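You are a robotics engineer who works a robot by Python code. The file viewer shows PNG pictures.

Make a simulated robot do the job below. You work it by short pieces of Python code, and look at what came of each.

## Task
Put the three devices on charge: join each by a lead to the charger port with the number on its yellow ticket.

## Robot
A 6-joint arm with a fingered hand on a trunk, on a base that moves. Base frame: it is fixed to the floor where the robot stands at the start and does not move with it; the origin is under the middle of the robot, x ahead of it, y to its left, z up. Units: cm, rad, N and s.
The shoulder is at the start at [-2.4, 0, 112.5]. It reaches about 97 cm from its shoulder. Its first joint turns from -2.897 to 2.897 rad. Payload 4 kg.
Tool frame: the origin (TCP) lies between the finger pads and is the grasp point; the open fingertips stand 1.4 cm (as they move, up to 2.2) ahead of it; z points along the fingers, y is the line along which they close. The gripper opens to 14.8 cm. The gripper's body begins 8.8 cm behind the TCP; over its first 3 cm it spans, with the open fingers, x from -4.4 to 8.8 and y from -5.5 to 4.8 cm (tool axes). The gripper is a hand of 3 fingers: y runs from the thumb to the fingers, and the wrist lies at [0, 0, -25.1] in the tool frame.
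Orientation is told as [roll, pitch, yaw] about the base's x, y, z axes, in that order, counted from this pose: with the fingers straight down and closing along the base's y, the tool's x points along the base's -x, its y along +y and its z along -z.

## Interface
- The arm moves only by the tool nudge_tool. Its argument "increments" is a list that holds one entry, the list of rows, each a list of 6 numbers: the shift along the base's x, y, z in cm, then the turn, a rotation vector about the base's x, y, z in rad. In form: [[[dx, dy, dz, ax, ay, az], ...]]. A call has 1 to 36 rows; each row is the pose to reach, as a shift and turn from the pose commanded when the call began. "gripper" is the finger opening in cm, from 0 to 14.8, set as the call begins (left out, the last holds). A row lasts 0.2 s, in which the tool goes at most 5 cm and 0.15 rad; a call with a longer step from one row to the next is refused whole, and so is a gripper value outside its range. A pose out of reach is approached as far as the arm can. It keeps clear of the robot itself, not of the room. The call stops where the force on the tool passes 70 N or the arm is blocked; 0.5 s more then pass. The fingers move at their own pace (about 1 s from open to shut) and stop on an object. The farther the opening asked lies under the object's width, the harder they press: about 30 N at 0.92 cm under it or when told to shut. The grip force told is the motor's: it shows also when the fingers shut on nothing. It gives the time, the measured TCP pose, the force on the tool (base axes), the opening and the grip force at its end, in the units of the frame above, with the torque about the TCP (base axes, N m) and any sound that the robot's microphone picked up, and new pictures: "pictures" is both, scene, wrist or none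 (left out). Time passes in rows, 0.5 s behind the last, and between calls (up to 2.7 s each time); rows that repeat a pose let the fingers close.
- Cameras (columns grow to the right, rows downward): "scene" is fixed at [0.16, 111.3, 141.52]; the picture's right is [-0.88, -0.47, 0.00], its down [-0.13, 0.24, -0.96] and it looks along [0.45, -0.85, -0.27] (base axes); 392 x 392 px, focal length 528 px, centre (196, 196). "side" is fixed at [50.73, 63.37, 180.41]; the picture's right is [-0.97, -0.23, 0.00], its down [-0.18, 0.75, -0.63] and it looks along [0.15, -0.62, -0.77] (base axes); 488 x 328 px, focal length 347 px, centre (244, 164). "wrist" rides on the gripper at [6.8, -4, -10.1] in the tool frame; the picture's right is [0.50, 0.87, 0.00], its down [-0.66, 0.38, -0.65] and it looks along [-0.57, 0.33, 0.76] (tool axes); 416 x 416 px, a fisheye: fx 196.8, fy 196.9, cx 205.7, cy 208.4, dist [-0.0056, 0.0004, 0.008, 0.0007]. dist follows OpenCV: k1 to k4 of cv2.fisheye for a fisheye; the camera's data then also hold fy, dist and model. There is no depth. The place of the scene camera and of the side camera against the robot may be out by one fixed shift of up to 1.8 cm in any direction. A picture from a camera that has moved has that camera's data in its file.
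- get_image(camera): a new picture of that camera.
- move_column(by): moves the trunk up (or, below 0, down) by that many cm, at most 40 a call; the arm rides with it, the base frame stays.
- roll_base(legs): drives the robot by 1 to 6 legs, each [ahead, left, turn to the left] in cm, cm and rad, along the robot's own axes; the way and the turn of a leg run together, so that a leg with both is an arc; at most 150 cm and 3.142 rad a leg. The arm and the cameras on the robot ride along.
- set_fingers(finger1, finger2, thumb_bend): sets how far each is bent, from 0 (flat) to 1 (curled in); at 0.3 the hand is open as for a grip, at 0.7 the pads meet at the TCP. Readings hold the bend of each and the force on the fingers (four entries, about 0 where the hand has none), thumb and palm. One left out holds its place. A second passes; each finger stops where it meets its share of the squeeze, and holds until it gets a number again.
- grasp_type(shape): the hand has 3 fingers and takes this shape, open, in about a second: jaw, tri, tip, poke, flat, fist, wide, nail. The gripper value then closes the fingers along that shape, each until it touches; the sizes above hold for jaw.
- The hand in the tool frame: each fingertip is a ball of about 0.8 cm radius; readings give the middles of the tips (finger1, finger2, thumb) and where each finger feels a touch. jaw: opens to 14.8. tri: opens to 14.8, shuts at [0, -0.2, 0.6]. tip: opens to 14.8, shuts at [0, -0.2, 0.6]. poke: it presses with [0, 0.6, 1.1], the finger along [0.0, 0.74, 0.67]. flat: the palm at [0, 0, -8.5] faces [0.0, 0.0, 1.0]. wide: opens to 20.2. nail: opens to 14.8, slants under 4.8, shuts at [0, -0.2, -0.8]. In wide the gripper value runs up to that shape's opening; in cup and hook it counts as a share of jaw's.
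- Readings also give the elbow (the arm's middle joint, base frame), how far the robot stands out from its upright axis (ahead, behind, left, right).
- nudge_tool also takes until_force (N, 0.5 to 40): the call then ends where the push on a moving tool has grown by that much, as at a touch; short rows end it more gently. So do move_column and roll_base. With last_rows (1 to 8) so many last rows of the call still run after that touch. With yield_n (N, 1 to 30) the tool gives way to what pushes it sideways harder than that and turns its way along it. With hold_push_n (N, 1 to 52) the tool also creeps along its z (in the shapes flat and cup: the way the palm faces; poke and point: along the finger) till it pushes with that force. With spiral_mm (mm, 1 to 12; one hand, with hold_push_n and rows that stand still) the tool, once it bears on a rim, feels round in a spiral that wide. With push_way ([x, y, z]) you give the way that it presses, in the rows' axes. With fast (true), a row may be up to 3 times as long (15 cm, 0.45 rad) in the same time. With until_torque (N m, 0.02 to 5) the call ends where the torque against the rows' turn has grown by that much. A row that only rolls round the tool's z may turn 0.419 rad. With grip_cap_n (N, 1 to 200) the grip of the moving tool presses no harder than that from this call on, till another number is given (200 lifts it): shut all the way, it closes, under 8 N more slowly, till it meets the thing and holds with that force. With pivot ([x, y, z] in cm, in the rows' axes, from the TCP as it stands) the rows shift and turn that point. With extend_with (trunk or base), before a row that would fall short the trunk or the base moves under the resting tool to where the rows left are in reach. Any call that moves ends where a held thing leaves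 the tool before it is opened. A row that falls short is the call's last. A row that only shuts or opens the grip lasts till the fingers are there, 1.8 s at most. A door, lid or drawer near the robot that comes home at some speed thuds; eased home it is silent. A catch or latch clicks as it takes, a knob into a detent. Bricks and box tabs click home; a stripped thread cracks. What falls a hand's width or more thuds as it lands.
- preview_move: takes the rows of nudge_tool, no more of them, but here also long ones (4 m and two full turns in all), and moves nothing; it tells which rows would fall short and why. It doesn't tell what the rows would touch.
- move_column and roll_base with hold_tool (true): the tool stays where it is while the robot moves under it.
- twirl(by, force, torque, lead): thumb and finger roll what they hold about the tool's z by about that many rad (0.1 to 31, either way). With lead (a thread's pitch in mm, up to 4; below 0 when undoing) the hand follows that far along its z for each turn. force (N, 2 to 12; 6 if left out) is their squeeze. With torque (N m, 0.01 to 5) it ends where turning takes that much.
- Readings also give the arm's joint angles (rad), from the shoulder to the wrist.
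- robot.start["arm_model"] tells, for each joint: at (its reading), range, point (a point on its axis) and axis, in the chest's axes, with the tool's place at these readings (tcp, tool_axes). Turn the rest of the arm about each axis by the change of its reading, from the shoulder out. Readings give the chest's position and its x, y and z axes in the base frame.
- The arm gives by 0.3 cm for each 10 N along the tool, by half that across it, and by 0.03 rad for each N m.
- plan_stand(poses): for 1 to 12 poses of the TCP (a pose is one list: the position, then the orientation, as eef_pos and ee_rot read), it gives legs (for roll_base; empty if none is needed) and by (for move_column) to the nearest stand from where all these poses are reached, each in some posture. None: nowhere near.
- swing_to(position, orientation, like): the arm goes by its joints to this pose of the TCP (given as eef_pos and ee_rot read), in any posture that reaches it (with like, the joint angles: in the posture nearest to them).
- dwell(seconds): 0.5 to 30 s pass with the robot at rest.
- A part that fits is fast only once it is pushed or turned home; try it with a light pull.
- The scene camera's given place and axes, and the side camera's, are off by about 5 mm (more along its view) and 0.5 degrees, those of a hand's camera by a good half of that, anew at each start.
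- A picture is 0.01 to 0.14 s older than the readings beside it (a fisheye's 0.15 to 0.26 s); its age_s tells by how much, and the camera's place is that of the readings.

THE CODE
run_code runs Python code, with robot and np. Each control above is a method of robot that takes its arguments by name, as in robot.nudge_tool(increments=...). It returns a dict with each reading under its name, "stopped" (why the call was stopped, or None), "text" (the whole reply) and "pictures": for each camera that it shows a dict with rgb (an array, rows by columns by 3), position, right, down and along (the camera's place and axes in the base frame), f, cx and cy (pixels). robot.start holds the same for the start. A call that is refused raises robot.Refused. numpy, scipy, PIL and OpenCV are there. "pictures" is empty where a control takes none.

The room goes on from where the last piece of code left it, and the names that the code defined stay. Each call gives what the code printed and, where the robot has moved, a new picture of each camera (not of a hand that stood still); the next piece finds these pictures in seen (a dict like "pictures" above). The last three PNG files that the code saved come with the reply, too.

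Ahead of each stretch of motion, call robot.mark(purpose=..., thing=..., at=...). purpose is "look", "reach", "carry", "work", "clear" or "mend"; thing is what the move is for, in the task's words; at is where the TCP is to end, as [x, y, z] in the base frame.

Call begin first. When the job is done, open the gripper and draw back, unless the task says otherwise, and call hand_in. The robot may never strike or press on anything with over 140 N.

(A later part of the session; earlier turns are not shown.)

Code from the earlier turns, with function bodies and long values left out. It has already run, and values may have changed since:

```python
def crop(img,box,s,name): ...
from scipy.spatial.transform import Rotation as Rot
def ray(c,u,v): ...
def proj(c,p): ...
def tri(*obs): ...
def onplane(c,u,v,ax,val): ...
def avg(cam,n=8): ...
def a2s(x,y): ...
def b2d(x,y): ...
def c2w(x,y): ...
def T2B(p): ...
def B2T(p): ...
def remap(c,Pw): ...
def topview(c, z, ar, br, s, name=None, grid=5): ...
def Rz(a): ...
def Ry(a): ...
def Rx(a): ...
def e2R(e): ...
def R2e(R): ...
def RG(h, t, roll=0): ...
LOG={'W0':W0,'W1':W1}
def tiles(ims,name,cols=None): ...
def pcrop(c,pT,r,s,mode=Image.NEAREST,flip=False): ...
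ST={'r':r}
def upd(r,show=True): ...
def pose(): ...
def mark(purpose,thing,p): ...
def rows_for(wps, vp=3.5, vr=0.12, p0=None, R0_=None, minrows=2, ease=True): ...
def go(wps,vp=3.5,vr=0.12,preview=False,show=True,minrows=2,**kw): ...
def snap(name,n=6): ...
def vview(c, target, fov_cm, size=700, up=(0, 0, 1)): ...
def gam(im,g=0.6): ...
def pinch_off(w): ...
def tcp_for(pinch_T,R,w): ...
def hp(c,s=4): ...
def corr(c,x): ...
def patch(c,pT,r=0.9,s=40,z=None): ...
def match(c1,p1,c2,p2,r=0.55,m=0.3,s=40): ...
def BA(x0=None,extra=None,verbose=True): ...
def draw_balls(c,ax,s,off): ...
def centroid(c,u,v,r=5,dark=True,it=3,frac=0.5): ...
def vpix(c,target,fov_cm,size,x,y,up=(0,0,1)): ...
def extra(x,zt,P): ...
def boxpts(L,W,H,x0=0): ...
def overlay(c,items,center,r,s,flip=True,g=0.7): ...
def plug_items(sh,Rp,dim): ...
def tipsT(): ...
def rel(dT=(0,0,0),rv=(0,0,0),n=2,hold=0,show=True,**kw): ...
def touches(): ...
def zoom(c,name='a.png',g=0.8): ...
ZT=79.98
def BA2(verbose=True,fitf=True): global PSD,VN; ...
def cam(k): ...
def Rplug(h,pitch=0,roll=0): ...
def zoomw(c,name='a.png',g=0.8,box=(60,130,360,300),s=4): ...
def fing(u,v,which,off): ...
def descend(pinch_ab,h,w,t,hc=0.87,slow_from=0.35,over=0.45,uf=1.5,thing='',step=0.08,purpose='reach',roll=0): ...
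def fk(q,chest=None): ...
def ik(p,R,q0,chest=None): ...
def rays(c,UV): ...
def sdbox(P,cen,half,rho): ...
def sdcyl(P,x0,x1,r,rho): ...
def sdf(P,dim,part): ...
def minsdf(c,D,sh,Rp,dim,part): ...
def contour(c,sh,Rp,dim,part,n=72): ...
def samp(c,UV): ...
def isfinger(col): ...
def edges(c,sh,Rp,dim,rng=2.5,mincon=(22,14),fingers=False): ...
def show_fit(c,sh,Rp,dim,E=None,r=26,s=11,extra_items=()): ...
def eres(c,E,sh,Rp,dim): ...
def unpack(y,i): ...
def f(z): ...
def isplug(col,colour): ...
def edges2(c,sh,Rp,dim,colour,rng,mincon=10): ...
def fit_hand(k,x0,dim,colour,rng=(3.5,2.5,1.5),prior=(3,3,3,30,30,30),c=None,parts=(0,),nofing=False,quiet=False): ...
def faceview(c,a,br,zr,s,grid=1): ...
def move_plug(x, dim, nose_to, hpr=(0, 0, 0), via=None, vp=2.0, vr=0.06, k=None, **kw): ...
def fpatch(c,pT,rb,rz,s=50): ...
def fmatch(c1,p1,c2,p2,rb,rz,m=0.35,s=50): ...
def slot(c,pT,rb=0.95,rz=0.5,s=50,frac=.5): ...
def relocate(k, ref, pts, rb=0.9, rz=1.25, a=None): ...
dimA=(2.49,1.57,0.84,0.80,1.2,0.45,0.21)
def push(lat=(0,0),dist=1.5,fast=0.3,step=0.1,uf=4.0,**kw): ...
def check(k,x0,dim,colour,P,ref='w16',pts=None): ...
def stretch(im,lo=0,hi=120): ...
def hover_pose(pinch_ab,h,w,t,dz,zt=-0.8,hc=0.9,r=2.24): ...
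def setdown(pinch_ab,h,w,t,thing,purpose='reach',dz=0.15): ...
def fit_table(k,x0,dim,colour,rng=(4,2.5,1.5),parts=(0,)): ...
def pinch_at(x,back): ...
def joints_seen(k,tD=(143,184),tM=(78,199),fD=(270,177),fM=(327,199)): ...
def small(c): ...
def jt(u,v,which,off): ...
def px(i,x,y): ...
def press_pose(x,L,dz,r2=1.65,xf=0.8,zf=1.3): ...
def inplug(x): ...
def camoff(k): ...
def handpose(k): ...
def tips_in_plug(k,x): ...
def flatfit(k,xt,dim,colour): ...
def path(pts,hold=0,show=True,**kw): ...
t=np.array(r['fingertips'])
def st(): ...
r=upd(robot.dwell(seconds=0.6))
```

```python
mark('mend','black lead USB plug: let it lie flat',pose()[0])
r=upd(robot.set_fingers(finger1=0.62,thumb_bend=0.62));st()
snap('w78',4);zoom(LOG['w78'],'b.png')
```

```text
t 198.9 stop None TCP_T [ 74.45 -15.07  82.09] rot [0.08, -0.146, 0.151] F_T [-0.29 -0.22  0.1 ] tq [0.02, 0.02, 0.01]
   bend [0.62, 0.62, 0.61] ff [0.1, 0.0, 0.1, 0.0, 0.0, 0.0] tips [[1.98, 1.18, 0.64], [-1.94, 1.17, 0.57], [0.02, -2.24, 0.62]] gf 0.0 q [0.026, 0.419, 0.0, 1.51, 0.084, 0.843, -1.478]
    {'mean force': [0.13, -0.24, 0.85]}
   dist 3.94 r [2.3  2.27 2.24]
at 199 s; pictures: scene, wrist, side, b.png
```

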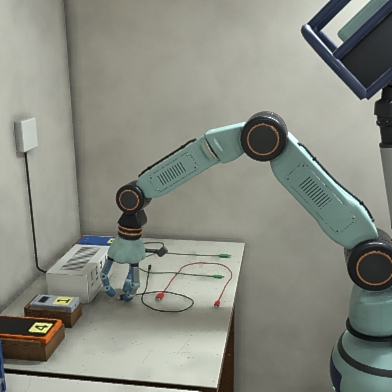

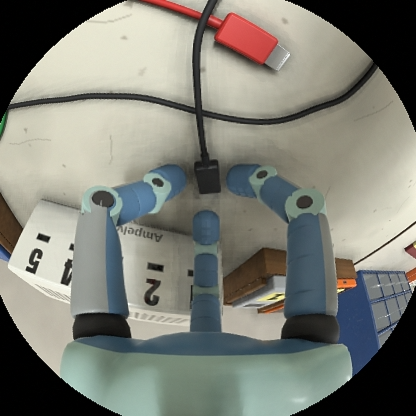

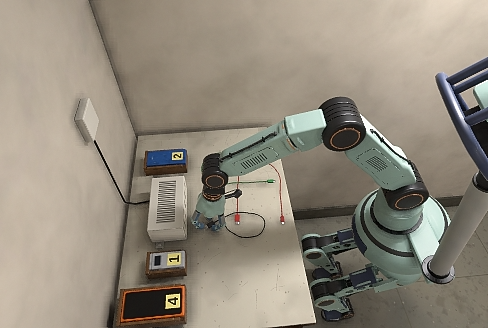

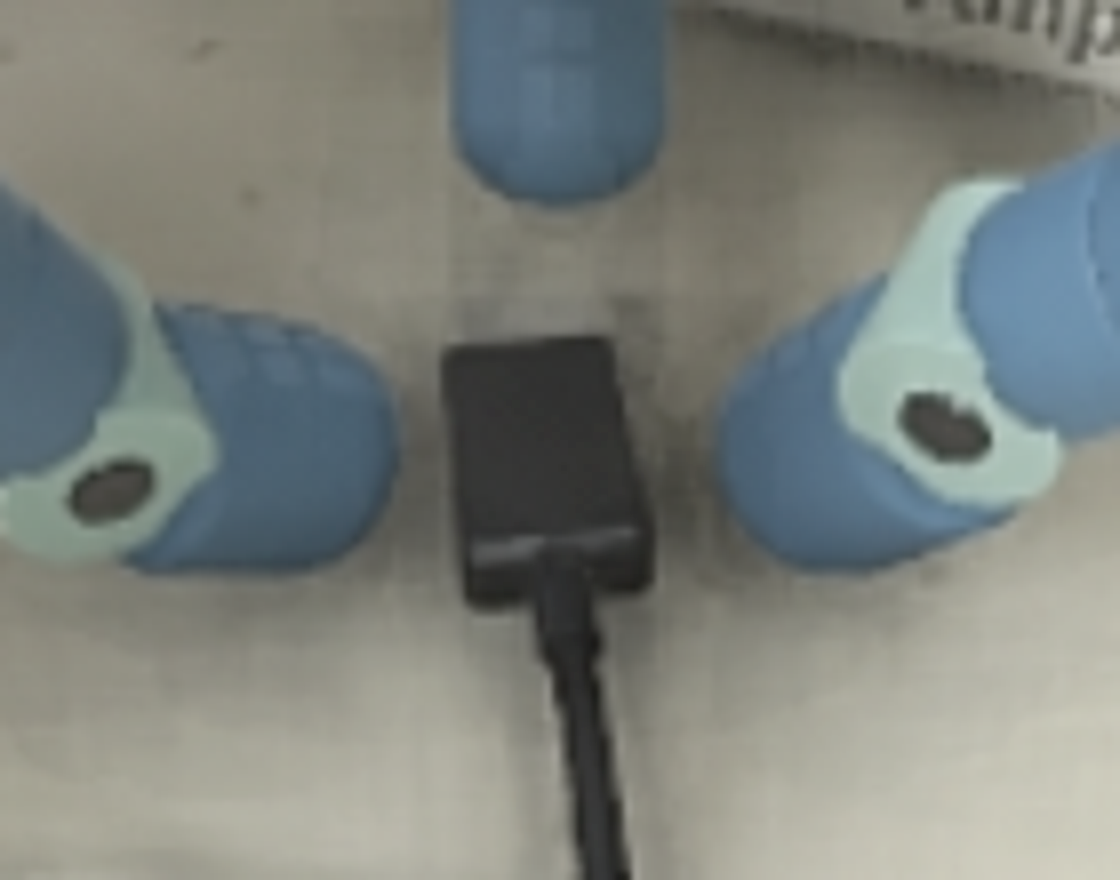

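```python
def flatrel(k,x0,dim=dimA,colour='black'):
    x2,im=fit_table(k,x0,dim,colour);t=tips_in_plug(k,[x2[0],x2[1],ZT,x2[2],0,0]);print('   f2',t[1],'f1',t[0],'th',t[2]);return x2,t,im
for k,x0 in (('w58',[74.77,-15.82,15]),('w60',[74.8,-15.85,15]),('w61',[74.8,-15.7,15.5]),('w62',[74.85,-15.7,16]),('w63',[74.85,-15.8,15.5]),('w68',[75.39,-14.52,18]),('w71',[75,-14.56,20]),('w73',[74.8,-14.6,21]),('w78',[74.85,-14.55,26])):
    xt,t,im=flatrel(k,x0)
im.save('a.png')
```

```text
w58 shoulder,heading [ 74.77 -15.82  15.13] rms 0.45 64
   f2 [1.12 0.01 1.24] f1 [-1.85  2.45  0.89] th [-1.95 -1.9   0.85]
w60 shoulder,heading [ 74.7  -15.96  15.04] rms 0.87 64
   f2 [ 0.69 -0.05  1.62] f1 [-1.69  1.75  1.1 ] th [-1.65 -1.81  1.02]
w61 shoulder,heading [ 74.72 -15.71  15.68] rms 0.86 65
   f2 [ 0.66 -0.08  1.51] f1 [-1.7   1.74  0.98] th [-1.69 -1.82  0.9 ]
w62 shoulder,heading [ 74.8  -15.69  16.  ] rms 0.9 65
   f2 [ 0.56 -0.09  1.5 ] f1 [-1.79  1.75  0.97] th [-1.8  -1.82  0.89]
w63 shoulder,heading [ 74.82 -15.86  15.68] rms 0.68 62
   f2 [0.21 0.04 1.55] f1 [-2.18  1.77  1.07] th [-2.1  -1.76  0.96]
w68 shoulder,heading [ 75.4  -14.52  18.11] rms 0.75 64
   f2 [ 0.29 -0.03  1.91] f1 [-1.72  1.74  1.53] th [-1.67 -1.78  1.54]
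w71 shoulder,heading [ 75.   -14.56  20.27] rms 0.69 64
   f2 [ 0.73 -0.04  1.61] f1 [-1.21  1.81  1.24] th [-1.29 -1.71  1.24]
w73 shoulder,heading [ 74.74 -14.73  20.85] rms 1.06 59
   f2 [ 0.74 -0.09  1.34] f1 [-1.32  1.71  1.06] th [-1.35 -1.81  1.07]
w78 shoulder,heading [ 74.97 -14.38  27.64] rms 0.67 65
   f2 [ 1.65 -0.49  1.9 ] f1 [-1.39  1.91  1.27] th [-1.94 -1.99  1.3 ]
at 199 s; pictures: a.png
```

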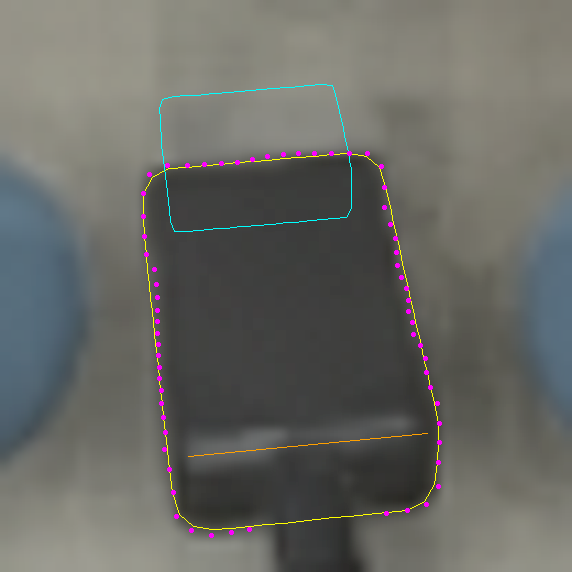

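```python
mark('reach','black lead USB plug',pose()[0])
r=upd(robot.set_fingers(finger1=0.632,finger2=0.687,thumb_bend=0.632),False);st()
def align(k,xt,L,xf,zf,tips=None):
    # increment that puts finger 2's ball at xf ahead of the shoulder, zf over the table
    p,R=handpose(k);f2=(np.array(ST['r']['fingertips']) if tips is None else tips)[1]
    Rn=RG(xt[2],L);d=np.array([np.cos(np.radians(xt[2])),np.sin(np.radians(xt[2]))])
    pn=T2B([*(np.array(xt[:2])+xf*d),ZT+zf])-Rn@f2
    return np.r_[pn-p,Rot.from_matrix(Rn@R.T).as_rotvec()]
def lin(d,n,lift=0,hold=0):
    return [(d*(i+1)/n+np.r_[0,0,lift*np.sin(np.pi*(i+1)/n),0,0,0]).round(5).tolist() for i in range(n)]+[d.round(5).tolist()]*hold
d=align('w78',xt,12,0.25,1.8);print(B2T(d[:3]),np.degrees(B2T(d[3:])))
r=upd(robot.nudge_tool(increments=[lin(d,3,0.1)],grip_cap_n=30))
snap('w79',4);zoom(LOG['w79'],'b.png')
xt,t,im=flatrel('w79',xt);im.save('a.png')
```

```text
dist 3.65 r [2.11 1.34 2.07]
[-0.55 -0.06  0.03] [ 1.19 -2.35  7.86]
t 200.7 stop None TCP_T [ 73.96 -15.01  82.01] rot [0.106, -0.18, 0.284] F_T [-0.47  0.48 -1.  ] tq [0.01, -0.01, 0.01]
   bend [0.63, 0.68, 0.62] ff [0.0, 0.0, 0.1, 0.1, 0.0, 0.0] tips [[1.8, 1.11, 0.64], [-0.97, 0.62, 0.57], [0.0, -2.07, 0.64]] gf 0.1 q [0.051, 0.393, 0.0, 1.564, 0.166, 0.794, -1.693]
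    {"joints allow a turn about the tool's z of": [4.712, -1.222]}
w79 shoulder,heading [ 74.71 -14.59  28.72] rms 1.0 65
   f2 [0.34 0.03 1.71] f1 [-1.72  1.87  1.19] th [-1.81 -1.79  1.18]
at 201 s; pictures: scene, wrist, side, b.png, a.png
```

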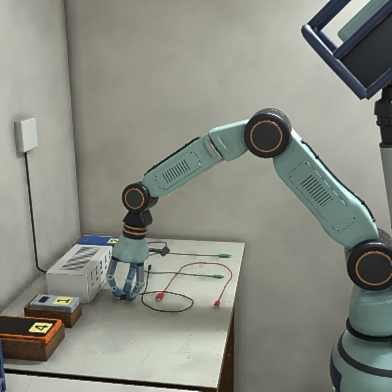

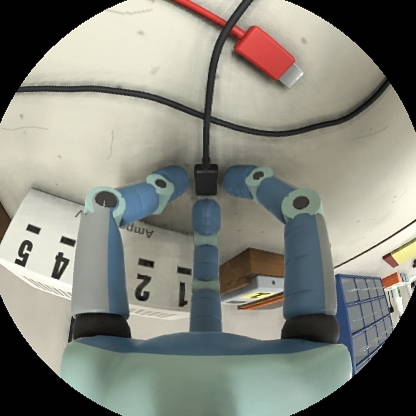

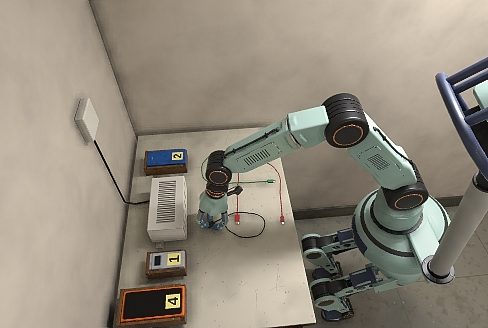

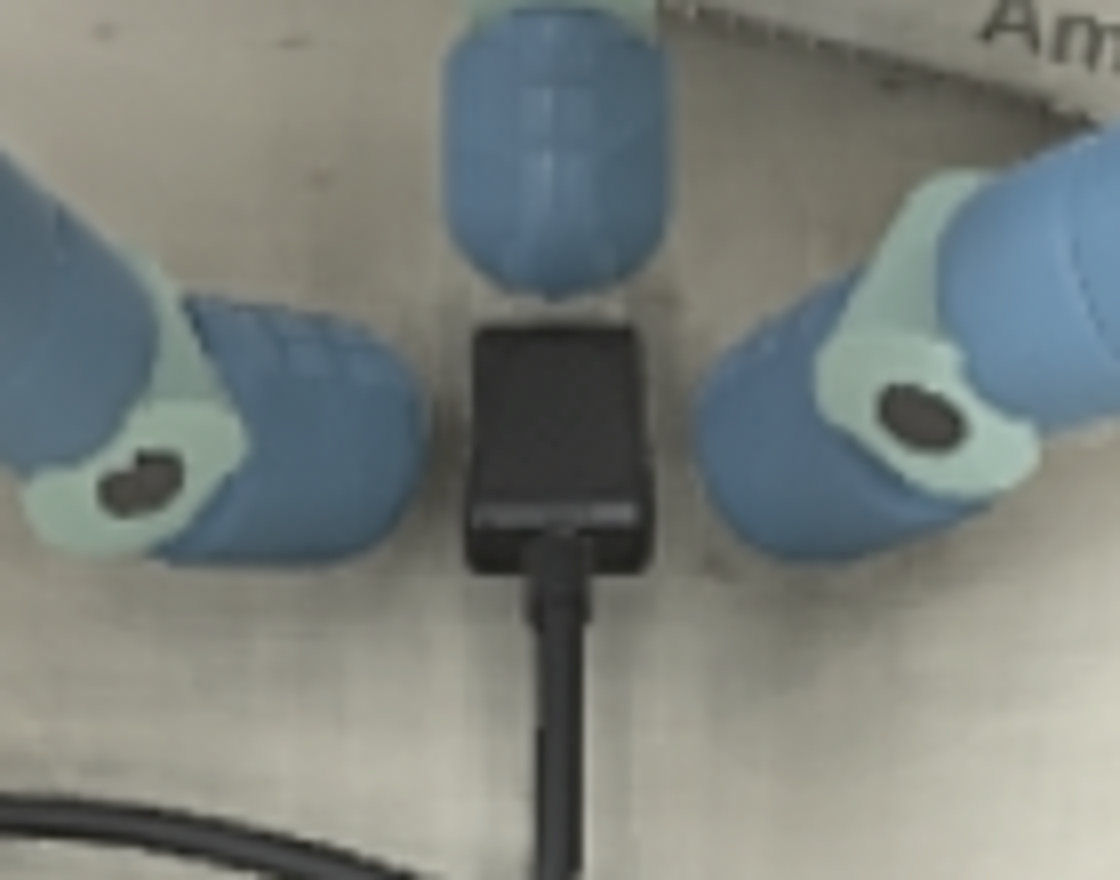

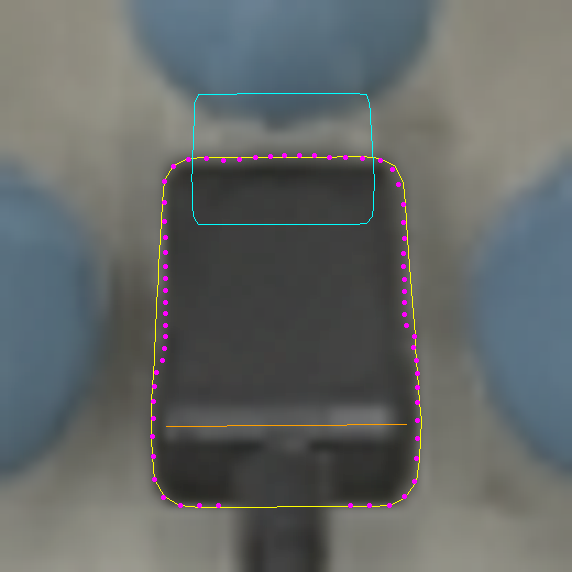

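```python
h=np.radians(28.5);u=np.array([np.cos(h),np.sin(h),0]);v=np.array([-np.sin(h),np.cos(h),0])
r=rel(-0.06*u+[0,0,-0.08],n=1,hold=4,hold_push_n=1.5,push_way=[0,0,-1]);st();print(tipsT(),touches())
snap('w80',4);zoom(LOG['w80'],'b.png')
```

```text
t 201.9 stop None TCP_T [ 74.02 -15.05  82.07] rot [0.106, -0.18, 0.284] F_T [ 0.09 -0.03  1.8 ] tq [0.03, -0.03, 0.03]
   bend [0.63, 0.68, 0.62] ff [0.1, 2.1, 0.0, 0.0, 0.0, 0.0] tips [[1.8, 1.11, 0.64], [-0.97, 0.62, 0.57], [0.0, -2.07, 0.64]] gf 1.2 q [0.051, 0.393, 0.0, 1.569, 0.168, 0.787, -1.695]
    {'mean force': [0.31, 0.03, 1.17], 'touch': [None, [-0.79, 0.49, 1.31], None], "joints allow a turn about the tool's z of": [4.712, -1.222]}
   dist 3.65 r [2.11 1.15 2.07]
[[ 72.4  -13.8   81.24]
 [ 75.1  -14.43  81.75]
 [ 74.08 -17.05  81.23]] [None, [75.05, -14.48, 80.98], None]
at 202 s; pictures: scene, wrist, side, b.png
```

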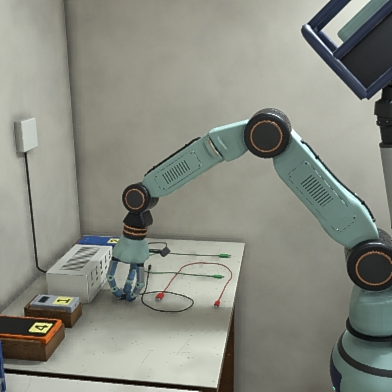

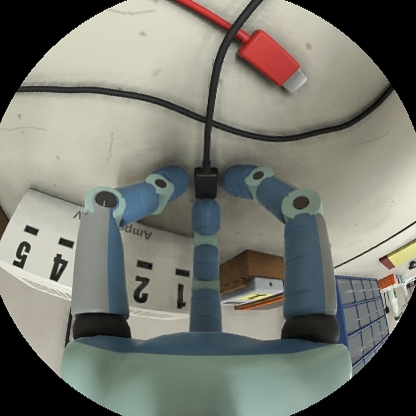

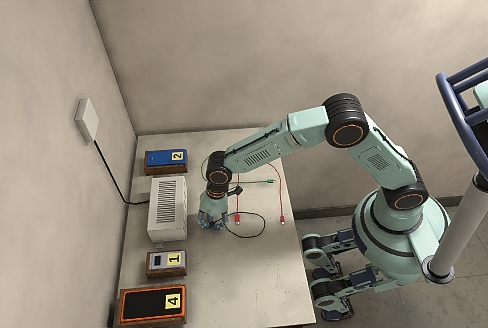

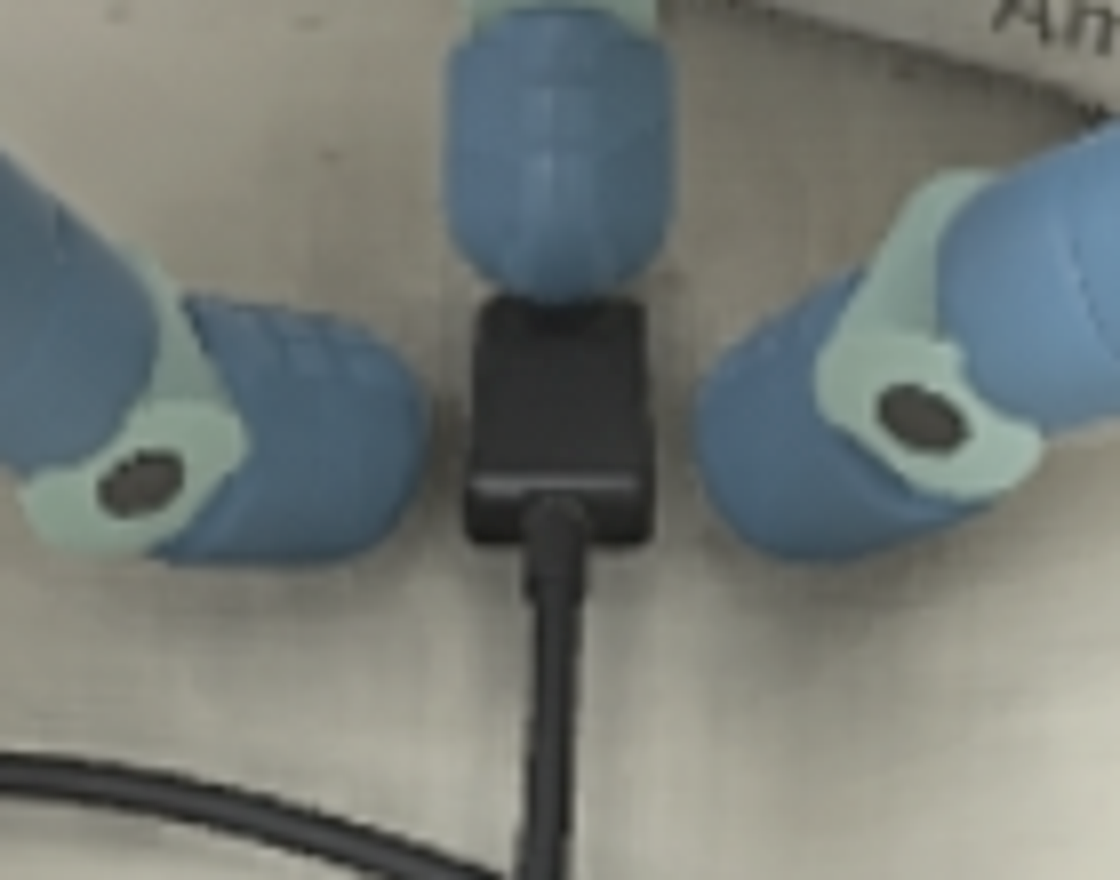

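```python
mark('work','black lead USB plug: tip its rear up',pose()[0]+T2B(0.25*u))
r=rel(0.26*u,n=3,hold=1,hold_push_n=2,push_way=[0,0,-1]);st();print(tipsT(),touches())
snap('w81',4);zoom(LOG['w81'],'b.png')
```

```text
t 203.2 stop None TCP_T [ 74.17 -14.95  81.87] rot [0.106, -0.178, 0.284] F_T [ 0.06 -0.13 -0.1 ] tq [0.0, 0.01, 0.02]
   bend [0.63, 0.67, 0.62] ff [0.1, 0.1, 0.0, 0.0, 0.0, 0.0] tips [[1.8, 1.11, 0.64], [-1.12, 0.57, 0.64], [0.0, -2.07, 0.64]] gf 0.1 q [0.049, 0.398, 0.0, 1.559, 0.166, 0.794, -1.689]
    {"joints allow a turn about the tool's z of": [4.712, -1.222]}
   dist 3.65 r [2.11 1.26 2.07]
[[ 72.55 -13.7   81.04]
 [ 75.41 -14.37  81.5 ]
 [ 74.23 -16.94  81.03]] []
at 203 s; pictures: scene, wrist, side, b.png
```

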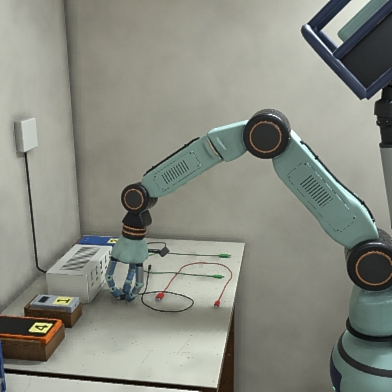

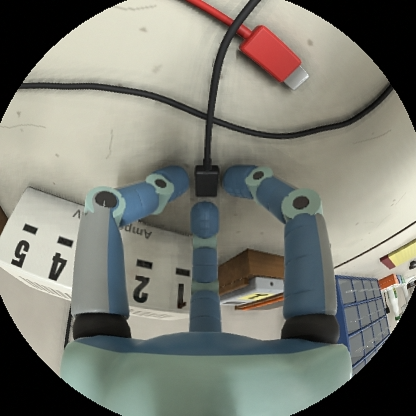

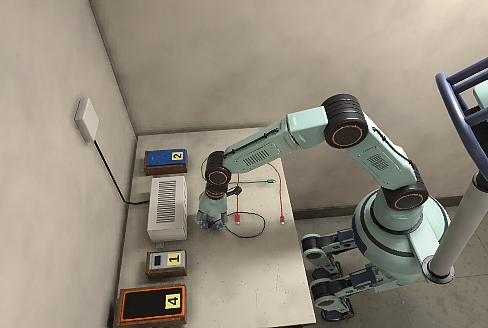

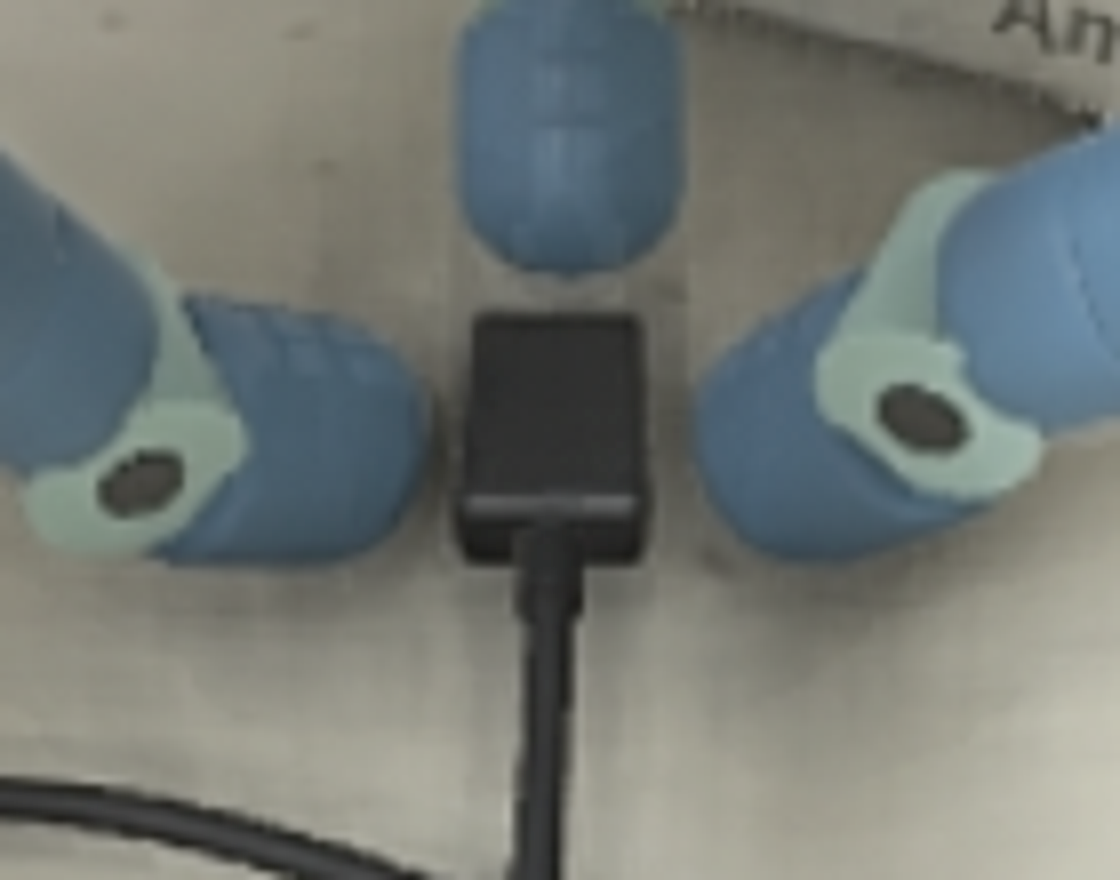

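```python
xt,t,im=flatrel('w81',xt)
def ball(k,i,c=None):
    # finger 2's ball from its outline in the picture, given its height in the tool frame
    pass
for k in ['w56','w62','w63','w64','w68','w69','w72','w73','w79','w80','w81']:
    g=LOG[k]['rgb'].astype(float);col=g[:,204:209].mean(1)
    bl=(col[:,2]-col[:,0]);lum=col.mean(1)
    # finger 2's tip edge (blue) and the plug's front edge (dark)
    vs=np.arange(188,212);b=bl[vs];thr=(b[-3:].mean()+0)/2;i=np.argmax(b>thr);vb=vs[i-1]+(thr-b[i-1])/(b[i]-b[i-1])
    col2=np.r_[g[:,200:202].mean((1,2))[None],g[:,211:213].mean((1,2))[None]].mean(0);vs=np.arange(186,203);l=col2[vs];thr=(l[:4].mean()+l.max())/2;i=np.argmax(l>thr);vp=vs[i-1]+(thr-l[i-1])/(l[i]-l[i-1])
    print(k,round(vb,2),round(vp,2),'gap',round(vb-vp,2),'r2',np.hypot(*LOG[k]['tips'][1,:2]).round(2))
```

```text
w81 shoulder,heading [ 74.78 -14.38  27.14] rms 0.84 63
   f2 [ 0.4  -0.07  1.59] f1 [-1.82  1.83  1.12] th [-1.82 -1.82  1.11]
w56 203.79 201.54 gap 2.25 r2 1.61
w62 200.8 197.4 gap 3.4 r2 1.37
w63 200.63 199.61 gap 1.02 r2 1.31
w64 200.38 199.4 gap 0.98 r2 1.34
w68 196.81 192.03 gap 4.78 r2 0.98
w69 196.77 192.97 gap 3.8 r2 0.98
w72 196.67 194.84 gap 1.83 r2 0.91
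w73 198.2 193.69 gap 4.5 r2 1.05
w79 199.37 195.35 gap 4.02 r2 1.15
w80 198.63 199.08 gap -0.46 r2 1.15
w81 201.99 196.65 gap 5.35 r2 1.26
at 203 s; pictures: none, as the robot has not moved
```

```python
def gap(k):
    g=LOG[k]['rgb'].astype(float);col=g[:,204:209].mean(1);bl=(col[:,2]-col[:,0])
    vs=np.arange(188,212);b=bl[vs];thr=(b[-3:].mean()+0)/2;i=np.argmax(b>thr);vb=vs[i-1]+(thr-b[i-1])/(b[i]-b[i-1])
    return 0.98+(vb-196.8)/10.7
mark('reach','black lead USB plug',pose()[0])
r=rel(0.22*u+[0,0,0.15],n=2,show=True)
r=upd(robot.set_fingers(finger2=0.69),False);st()
snap('w82',4);zoom(LOG['w82'],'b.png');print('r2 seen',gap('w82'))
xt,t,im=flatrel('w82',xt)
```

```text
t 204.0 stop None TCP_T [ 74.35 -14.84  82.11] rot [0.106, -0.178, 0.284] F_T [-0.13 -0.38  0.8 ] tq [-0.03, 0.0, 0.02]
   bend [0.63, 0.68, 0.62] ff [0.0, 0.1, 0.0, 0.0, 0.0, 0.0] tips [[1.8, 1.11, 0.64], [-1.19, 0.57, 0.53], [0.0, -2.07, 0.64]] gf 0.0 q [0.047, 0.401, 0.0, 1.548, 0.162, 0.799, -1.684]
    {"joints allow a turn about the tool's z of": [4.712, -1.222]}
   dist 3.65 r [2.11 1.   2.07]
r2 seen 0.9880996884735181
w82 shoulder,heading [ 74.85 -14.44  27.12] rms 0.89 64
   f2 [0.43 0.01 1.64] f1 [-1.55  1.86  1.2 ] th [-1.54 -1.8   1.19]
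at 205 s; pictures: scene, wrist, side, b.png
```

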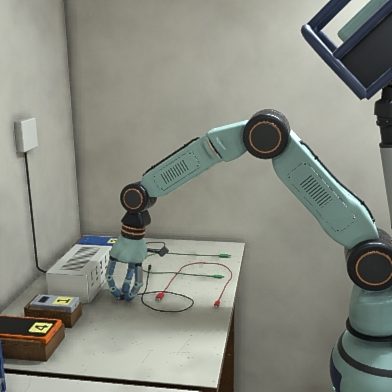

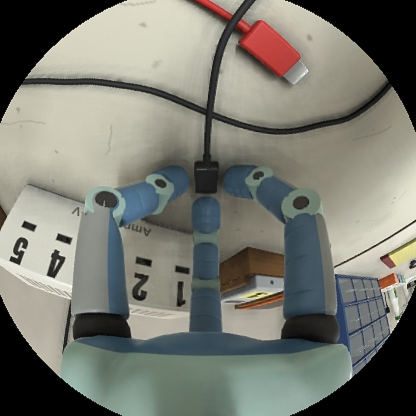

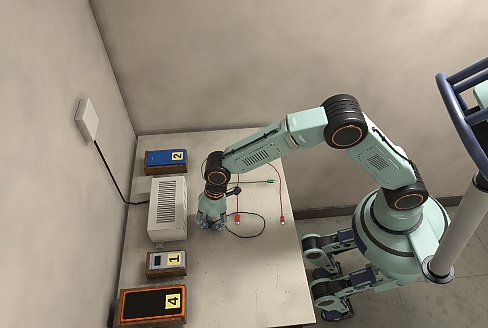

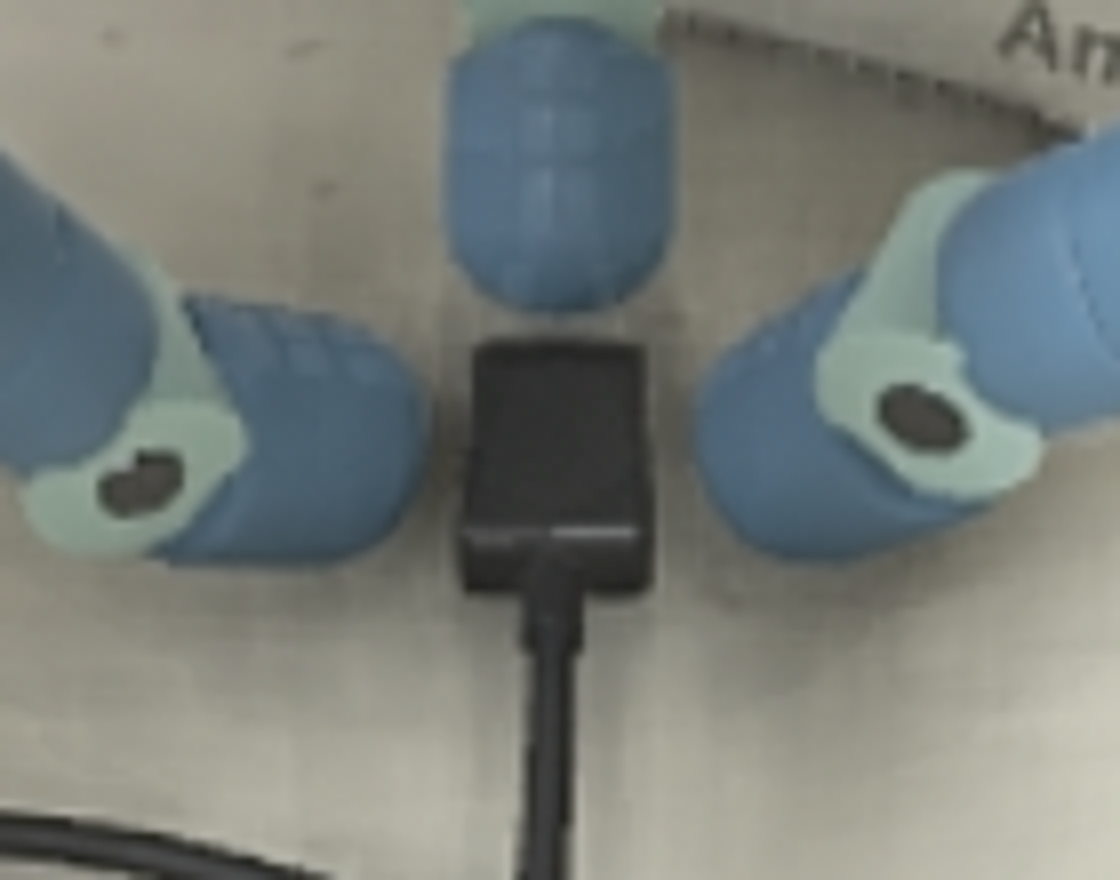

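```python
r=rel((0,0,-0.05),n=1,hold=3,hold_push_n=1.5,push_way=[0,0,-1]);st();print(tipsT(),touches())
snap('w83',4);zoom(LOG['w83'],'b.png');print('r2 seen',gap('w83'))
```

```text
t 206.2 stop None TCP_T [ 74.39 -14.78  81.92] rot [0.106, -0.18, 0.282] F_T [0.67 0.4  0.7 ] tq [0.02, -0.06, 0.0]
   bend [0.63, 0.69, 0.62] ff [0.1, 1.5, 0.0, 0.1, 0.0, 0.0] tips [[1.8, 1.11, 0.64], [-0.82, 0.51, 0.59], [0.0, -2.07, 0.64]] gf 0.5 q [0.047, 0.403, 0.0, 1.552, 0.164, 0.794, -1.686]
    {'mean force': [0.3, 0.21, 0.52], 'touch': [None, [-0.6, 0.44, 1.33], None], "joints allow a turn about the tool's z of": [4.712, -1.222]}
   dist 3.65 r [2.11 0.97 2.07]
[[ 72.77 -13.53  81.09]
 [ 75.32 -14.26  81.54]
 [ 74.44 -16.78  81.08]] [None, [75.24, -14.24, 80.77], None]
r2 seen 0.9785131690739154
at 206 s; pictures: scene, wrist, side, b.png
```

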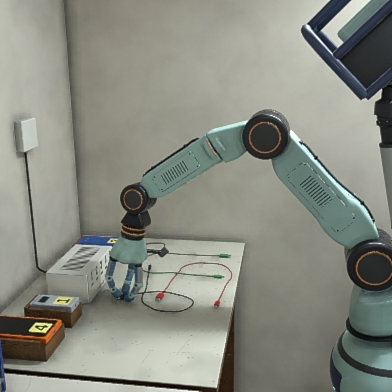

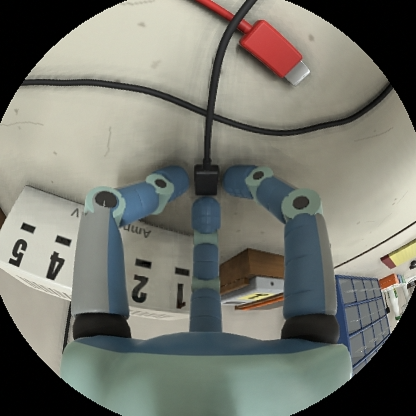

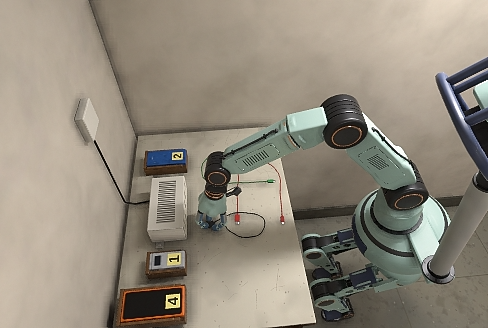

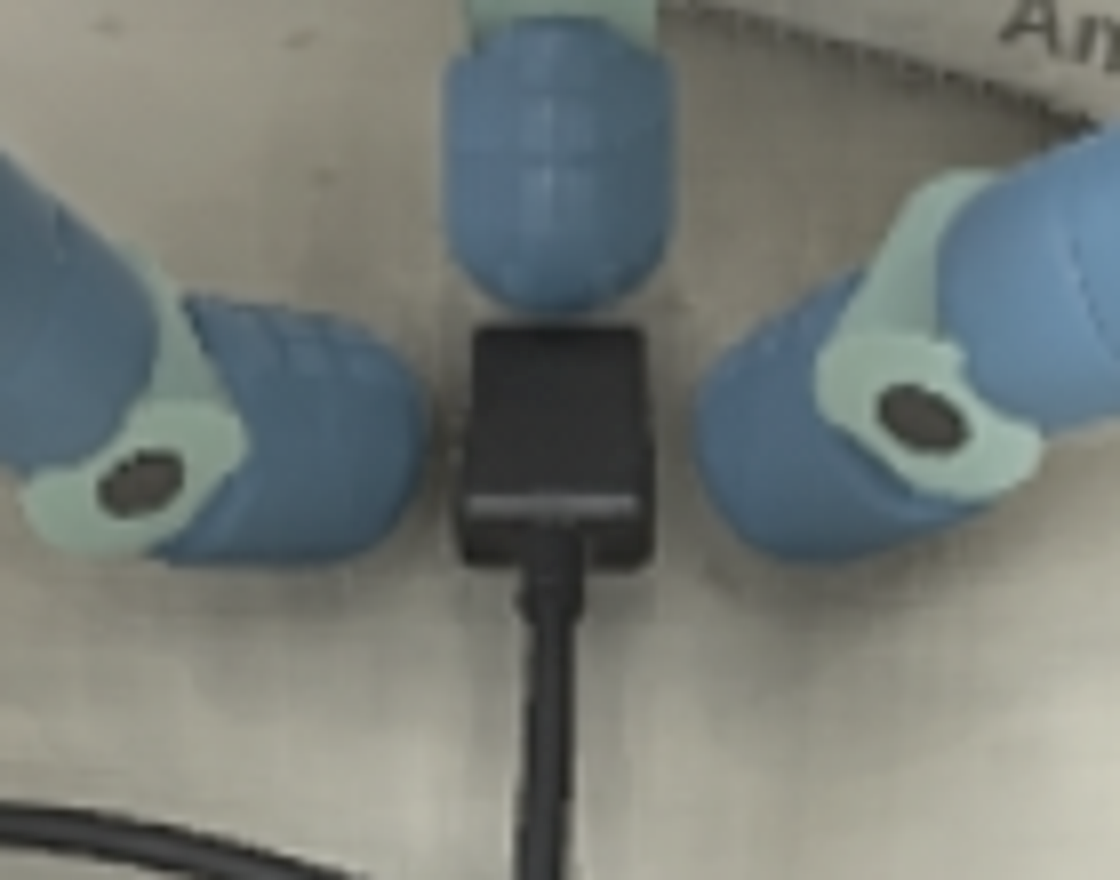

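```python
r=rel(0.18*u+[0,0,-0.06],n=3,hold=2,hold_push_n=2,push_way=[0,0,-1]);st();print(tipsT(),touches())
snap('w84',4);zoom(LOG['w84'],'b.png');print('r2 seen',gap('w84'))
```

```text
t 207.7 stop None TCP_T [ 74.61 -14.79  81.77] rot [0.107, -0.182, 0.285] F_T [-0.06  0.44  1.  ] tq [0.02, -0.03, 0.0]
   bend [0.63, 0.68, 0.62] ff [0.0, 0.8, 0.1, 0.1, 0.1, 0.1] tips [[1.8, 1.11, 0.64], [-0.99, 0.53, 0.65], [0.0, -2.07, 0.64]] gf 0.1 q [0.045, 0.408, 0.0, 1.543, 0.162, 0.798, -1.684]
    {'mean force': [-0.04, -0.13, 0.55], 'touch': [None, [-0.58, 0.67, 1.43], None], "joints allow a turn about the tool's z of": [4.712, -1.222]}
   dist 3.65 r [2.11 1.12 2.07]
[[ 72.99 -13.54  80.93]
 [ 75.72 -14.25  81.37]
 [ 74.67 -16.79  80.93]] [None, [75.46, -14.01, 80.55], None]
r2 seen 1.1052664371208387
at 208 s; pictures: scene, wrist, side, b.png
```

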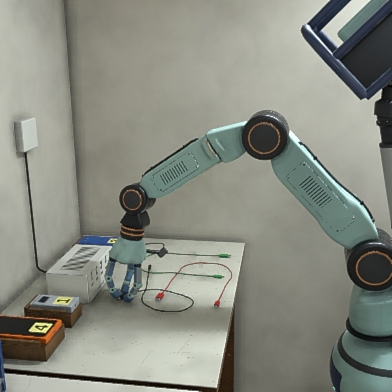

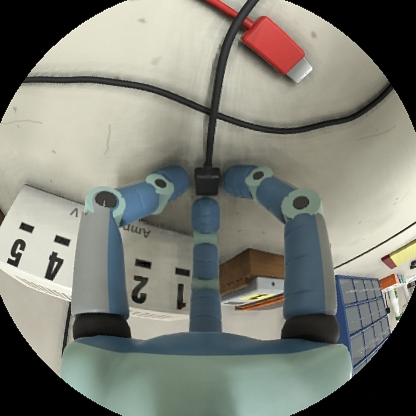

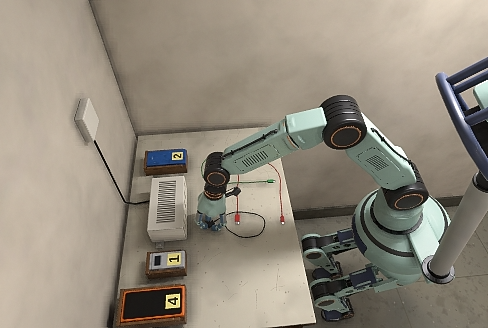

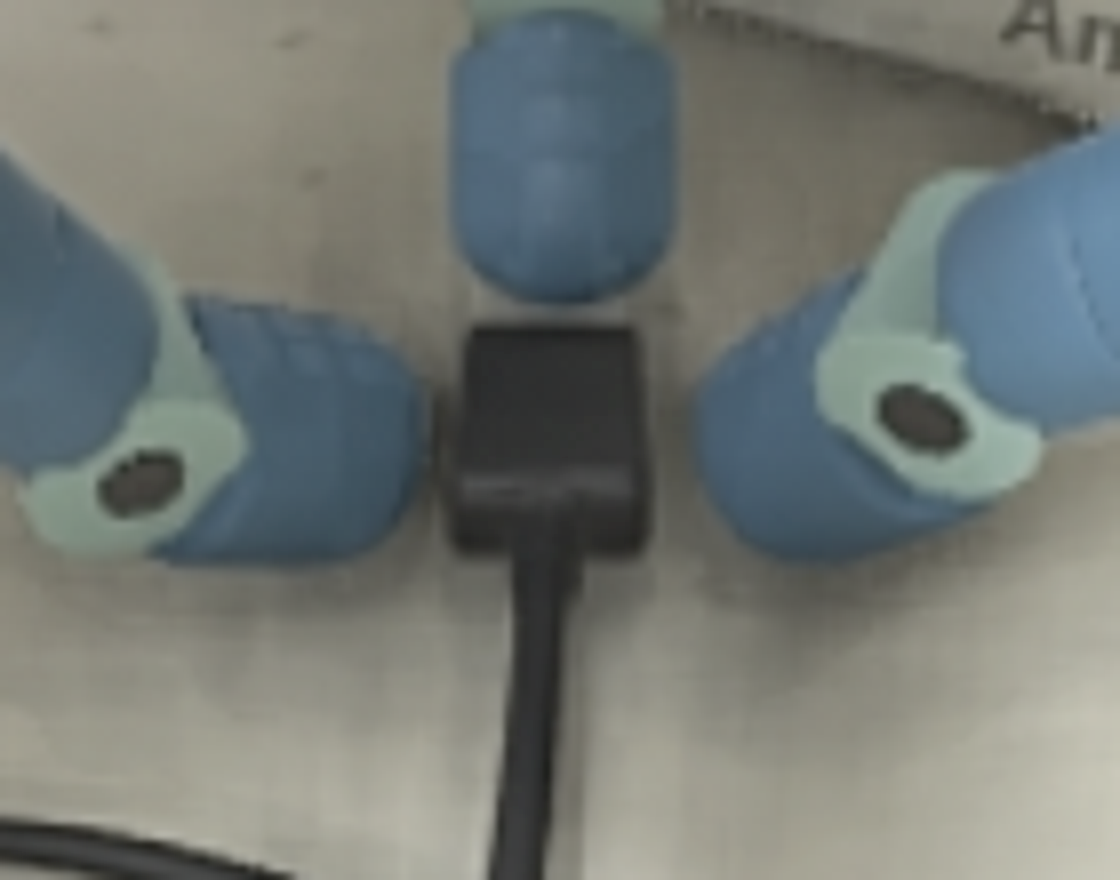

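```python
mark('reach','black lead USB plug: pinch its sides',pose()[0])
r=upd(robot.set_fingers(finger1=0.685,thumb_bend=0.685));st()
snap('w85',4);zoom(LOG['w85'],'b.png')
r=upd(robot.dwell(seconds=0.5));st()
snap('w86',4);zoom(LOG['w86'],'c.png')
```

```text
t 209.1 stop None TCP_T [ 74.48 -14.81  81.96] rot [0.107, -0.182, 0.285] F_T [-0.31  0.32  2.3 ] tq [0.04, 0.02, -0.02]
   bend [0.65, 0.69, 0.68] ff [17.2, 0.2, 0.1, 0.0, 14.4, 0.0] tips [[1.23, 1.09, 0.85], [-0.88, 0.44, 0.52], [0.0, -1.23, 0.58]] gf 15.8 q [0.045, 0.408, 0.0, 1.541, 0.162, 0.799, -1.684]
    {'mean force': [-0.38, -0.45, 1.99], 'touch': [[1.01, 0.63, 0.84], None, [0.16, -0.66, 0.72]]}
   dist 2.64 r [1.64 0.98 1.23] n0 [-0.22 -0.46 -0.01] n2 [0.16 0.57 0.14]
t 209.7 stop None TCP_T [ 74.5  -14.77  81.97] rot [0.108, -0.181, 0.284] F_T [0.26 1.07 2.1 ] tq [0.02, 0.03, -0.03]
   bend [0.65, 0.69, 0.67] ff [17.5, 0.4, 0.1, 0.0, 14.5, 0.1] tips [[1.22, 1.04, 0.78], [-0.88, 0.44, 0.52], [-0.02, -1.35, 0.62]] gf 16.5 q [0.045, 0.408, 0.0, 1.541, 0.164, 0.799, -1.684]
    {'mean force': [0.41, 0.39, 2.97], 'touch': [[0.99, 0.6, 0.95], [-1.03, 0.05, 1.48], [0.29, -0.73, 0.61]]}
   dist 2.70 r [1.6  0.98 1.35] n0 [-0.23 -0.44  0.17] n2 [ 0.31  0.62 -0.01]
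at 210 s; pictures: scene, wrist, side, b.png, c.png
```

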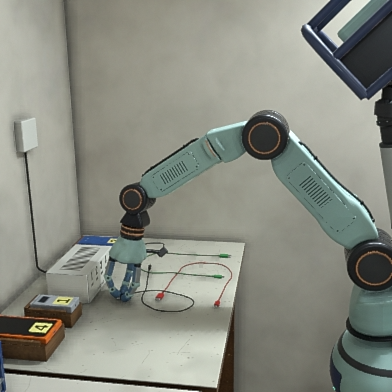

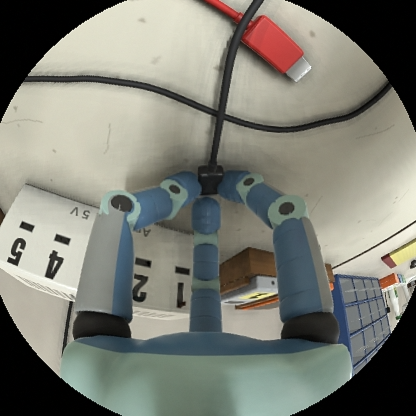

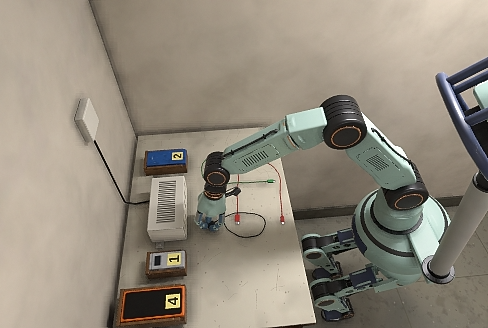

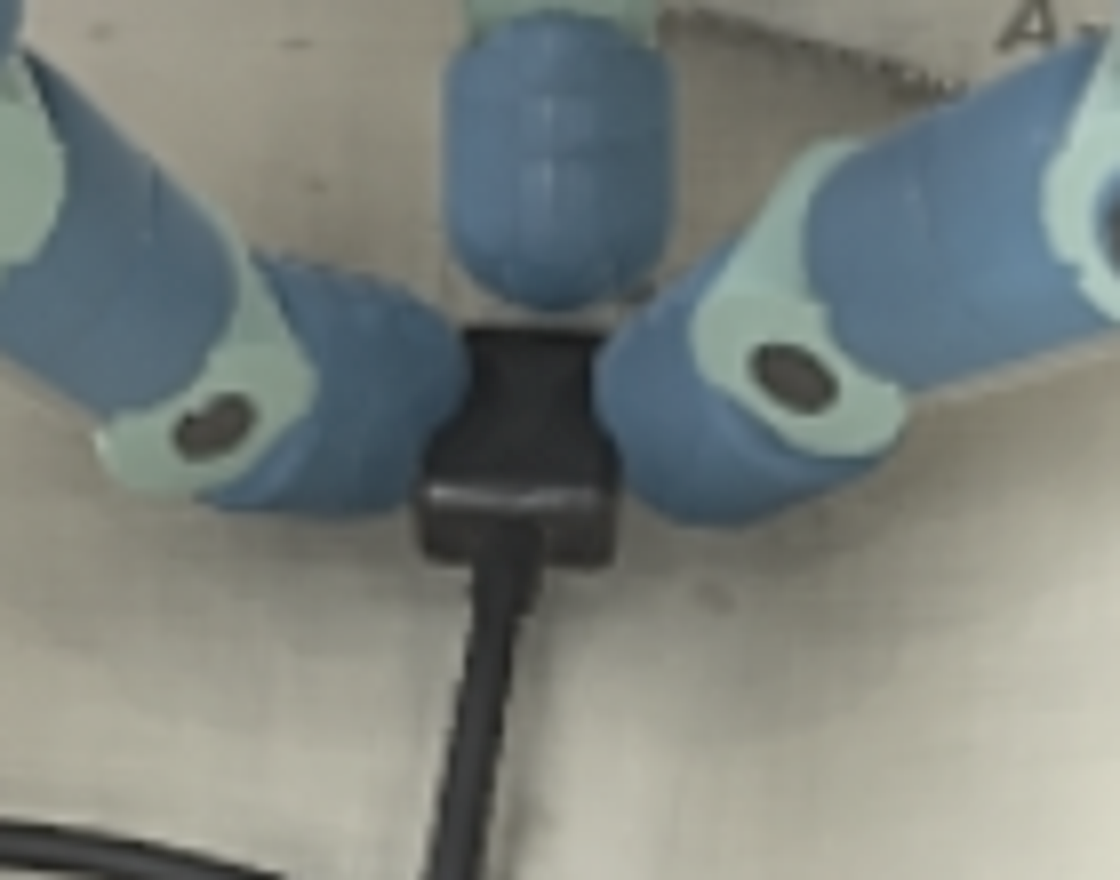

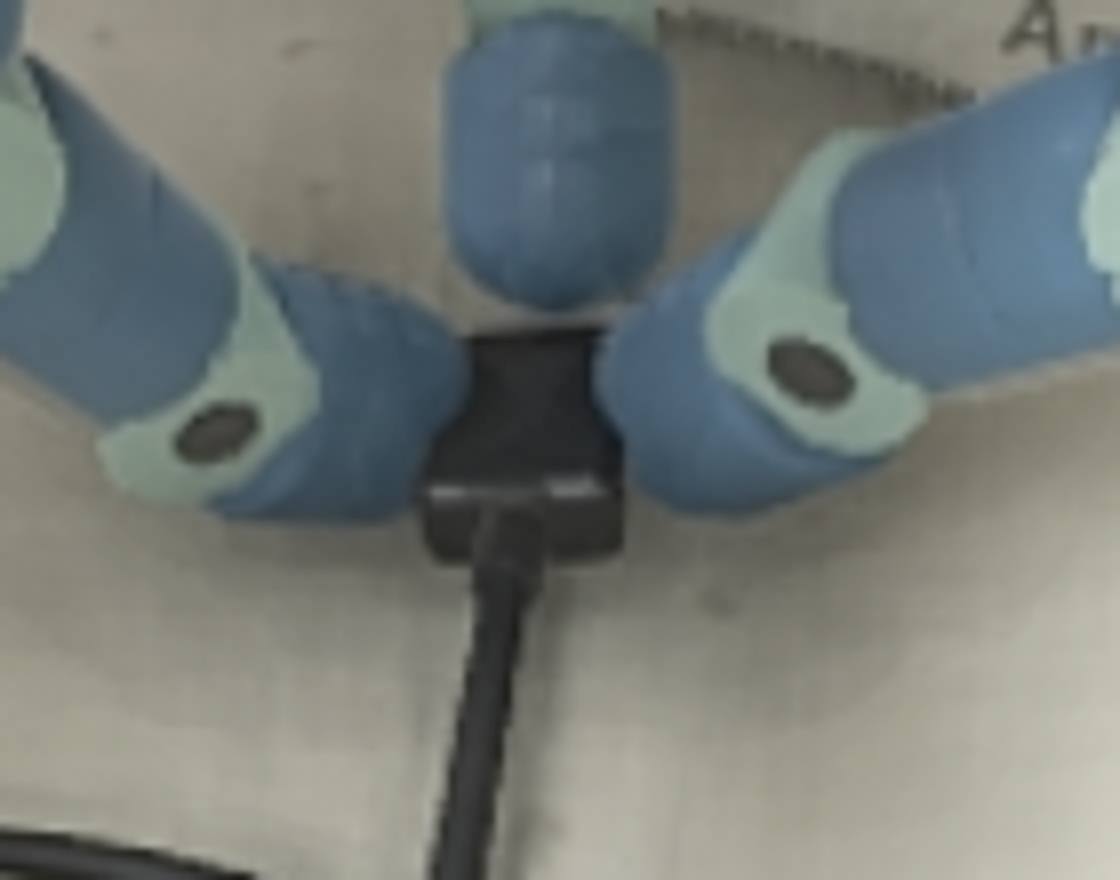

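```python
r=upd(robot.set_fingers(finger2=0.6));st()
snap('w87',4);zoom(LOG['w87'],'b.png')
mark('carry','black lead USB plug to charger port 1',pose()[0]+[0,0,.5])
r=rel((0,0,0.5),n=3,hold=1);st()
snap('w88',4);zoom(LOG['w88'],'c.png')
```

```text
t 210.9 stop None TCP_T [ 74.58 -14.84  81.93] rot [0.107, -0.18, 0.283] F_T [-1.5  2.1  3.7] tq [0.01, 0.05, -0.02]
   bend [0.65, 0.6, 0.67] ff [14.5, 0.0, 0.0, 0.0, 10.6, 0.0] tips [[1.31, 0.65, 0.84], [-2.39, 1.39, 0.45], [0.03, -1.61, 0.73]] gf 12.6 q [0.045, 0.407, 0.0, 1.541, 0.162, 0.801, -1.684]
    {'mean force': [0.09, 0.3, 4.53], 'touch': [[1.14, 0.21, 1.06], None, [0.36, -1.2, 0.75]]}
   dist 2.60 r [1.46 2.76 1.61] n0 [-0.17 -0.44  0.22] n2 [0.33 0.41 0.02]
t 212.3 stop None TCP_T [ 74.55 -14.72  82.33] rot [0.107, -0.18, 0.283] F_T [-0.73 -0.59 -0.1 ] tq [-0.02, 0.02, -0.03]
   bend [0.71, 0.6, 0.78] ff [3.4, 0.1, 0.1, 0.0, 3.5, 0.1] tips [[1.26, -1.05, 0.36], [-2.39, 1.39, 0.45], [0.09, 0.61, -0.41]] gf 3.2 q [0.045, 0.4, 0.0, 1.543, 0.161, 0.806, -1.682]
    {'touch': [[0.99, -0.54, 0.3], None, [0.53, 0.03, 0.14]], "joints allow a turn about the tool's z of": [4.712, -1.222]}
   dist 2.17 r [1.64 2.76 0.62] n0 [-0.27  0.51 -0.06] n2 [ 0.44 -0.58  0.55]
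at 212 s; pictures: scene, wrist, side, b.png, c.png
```

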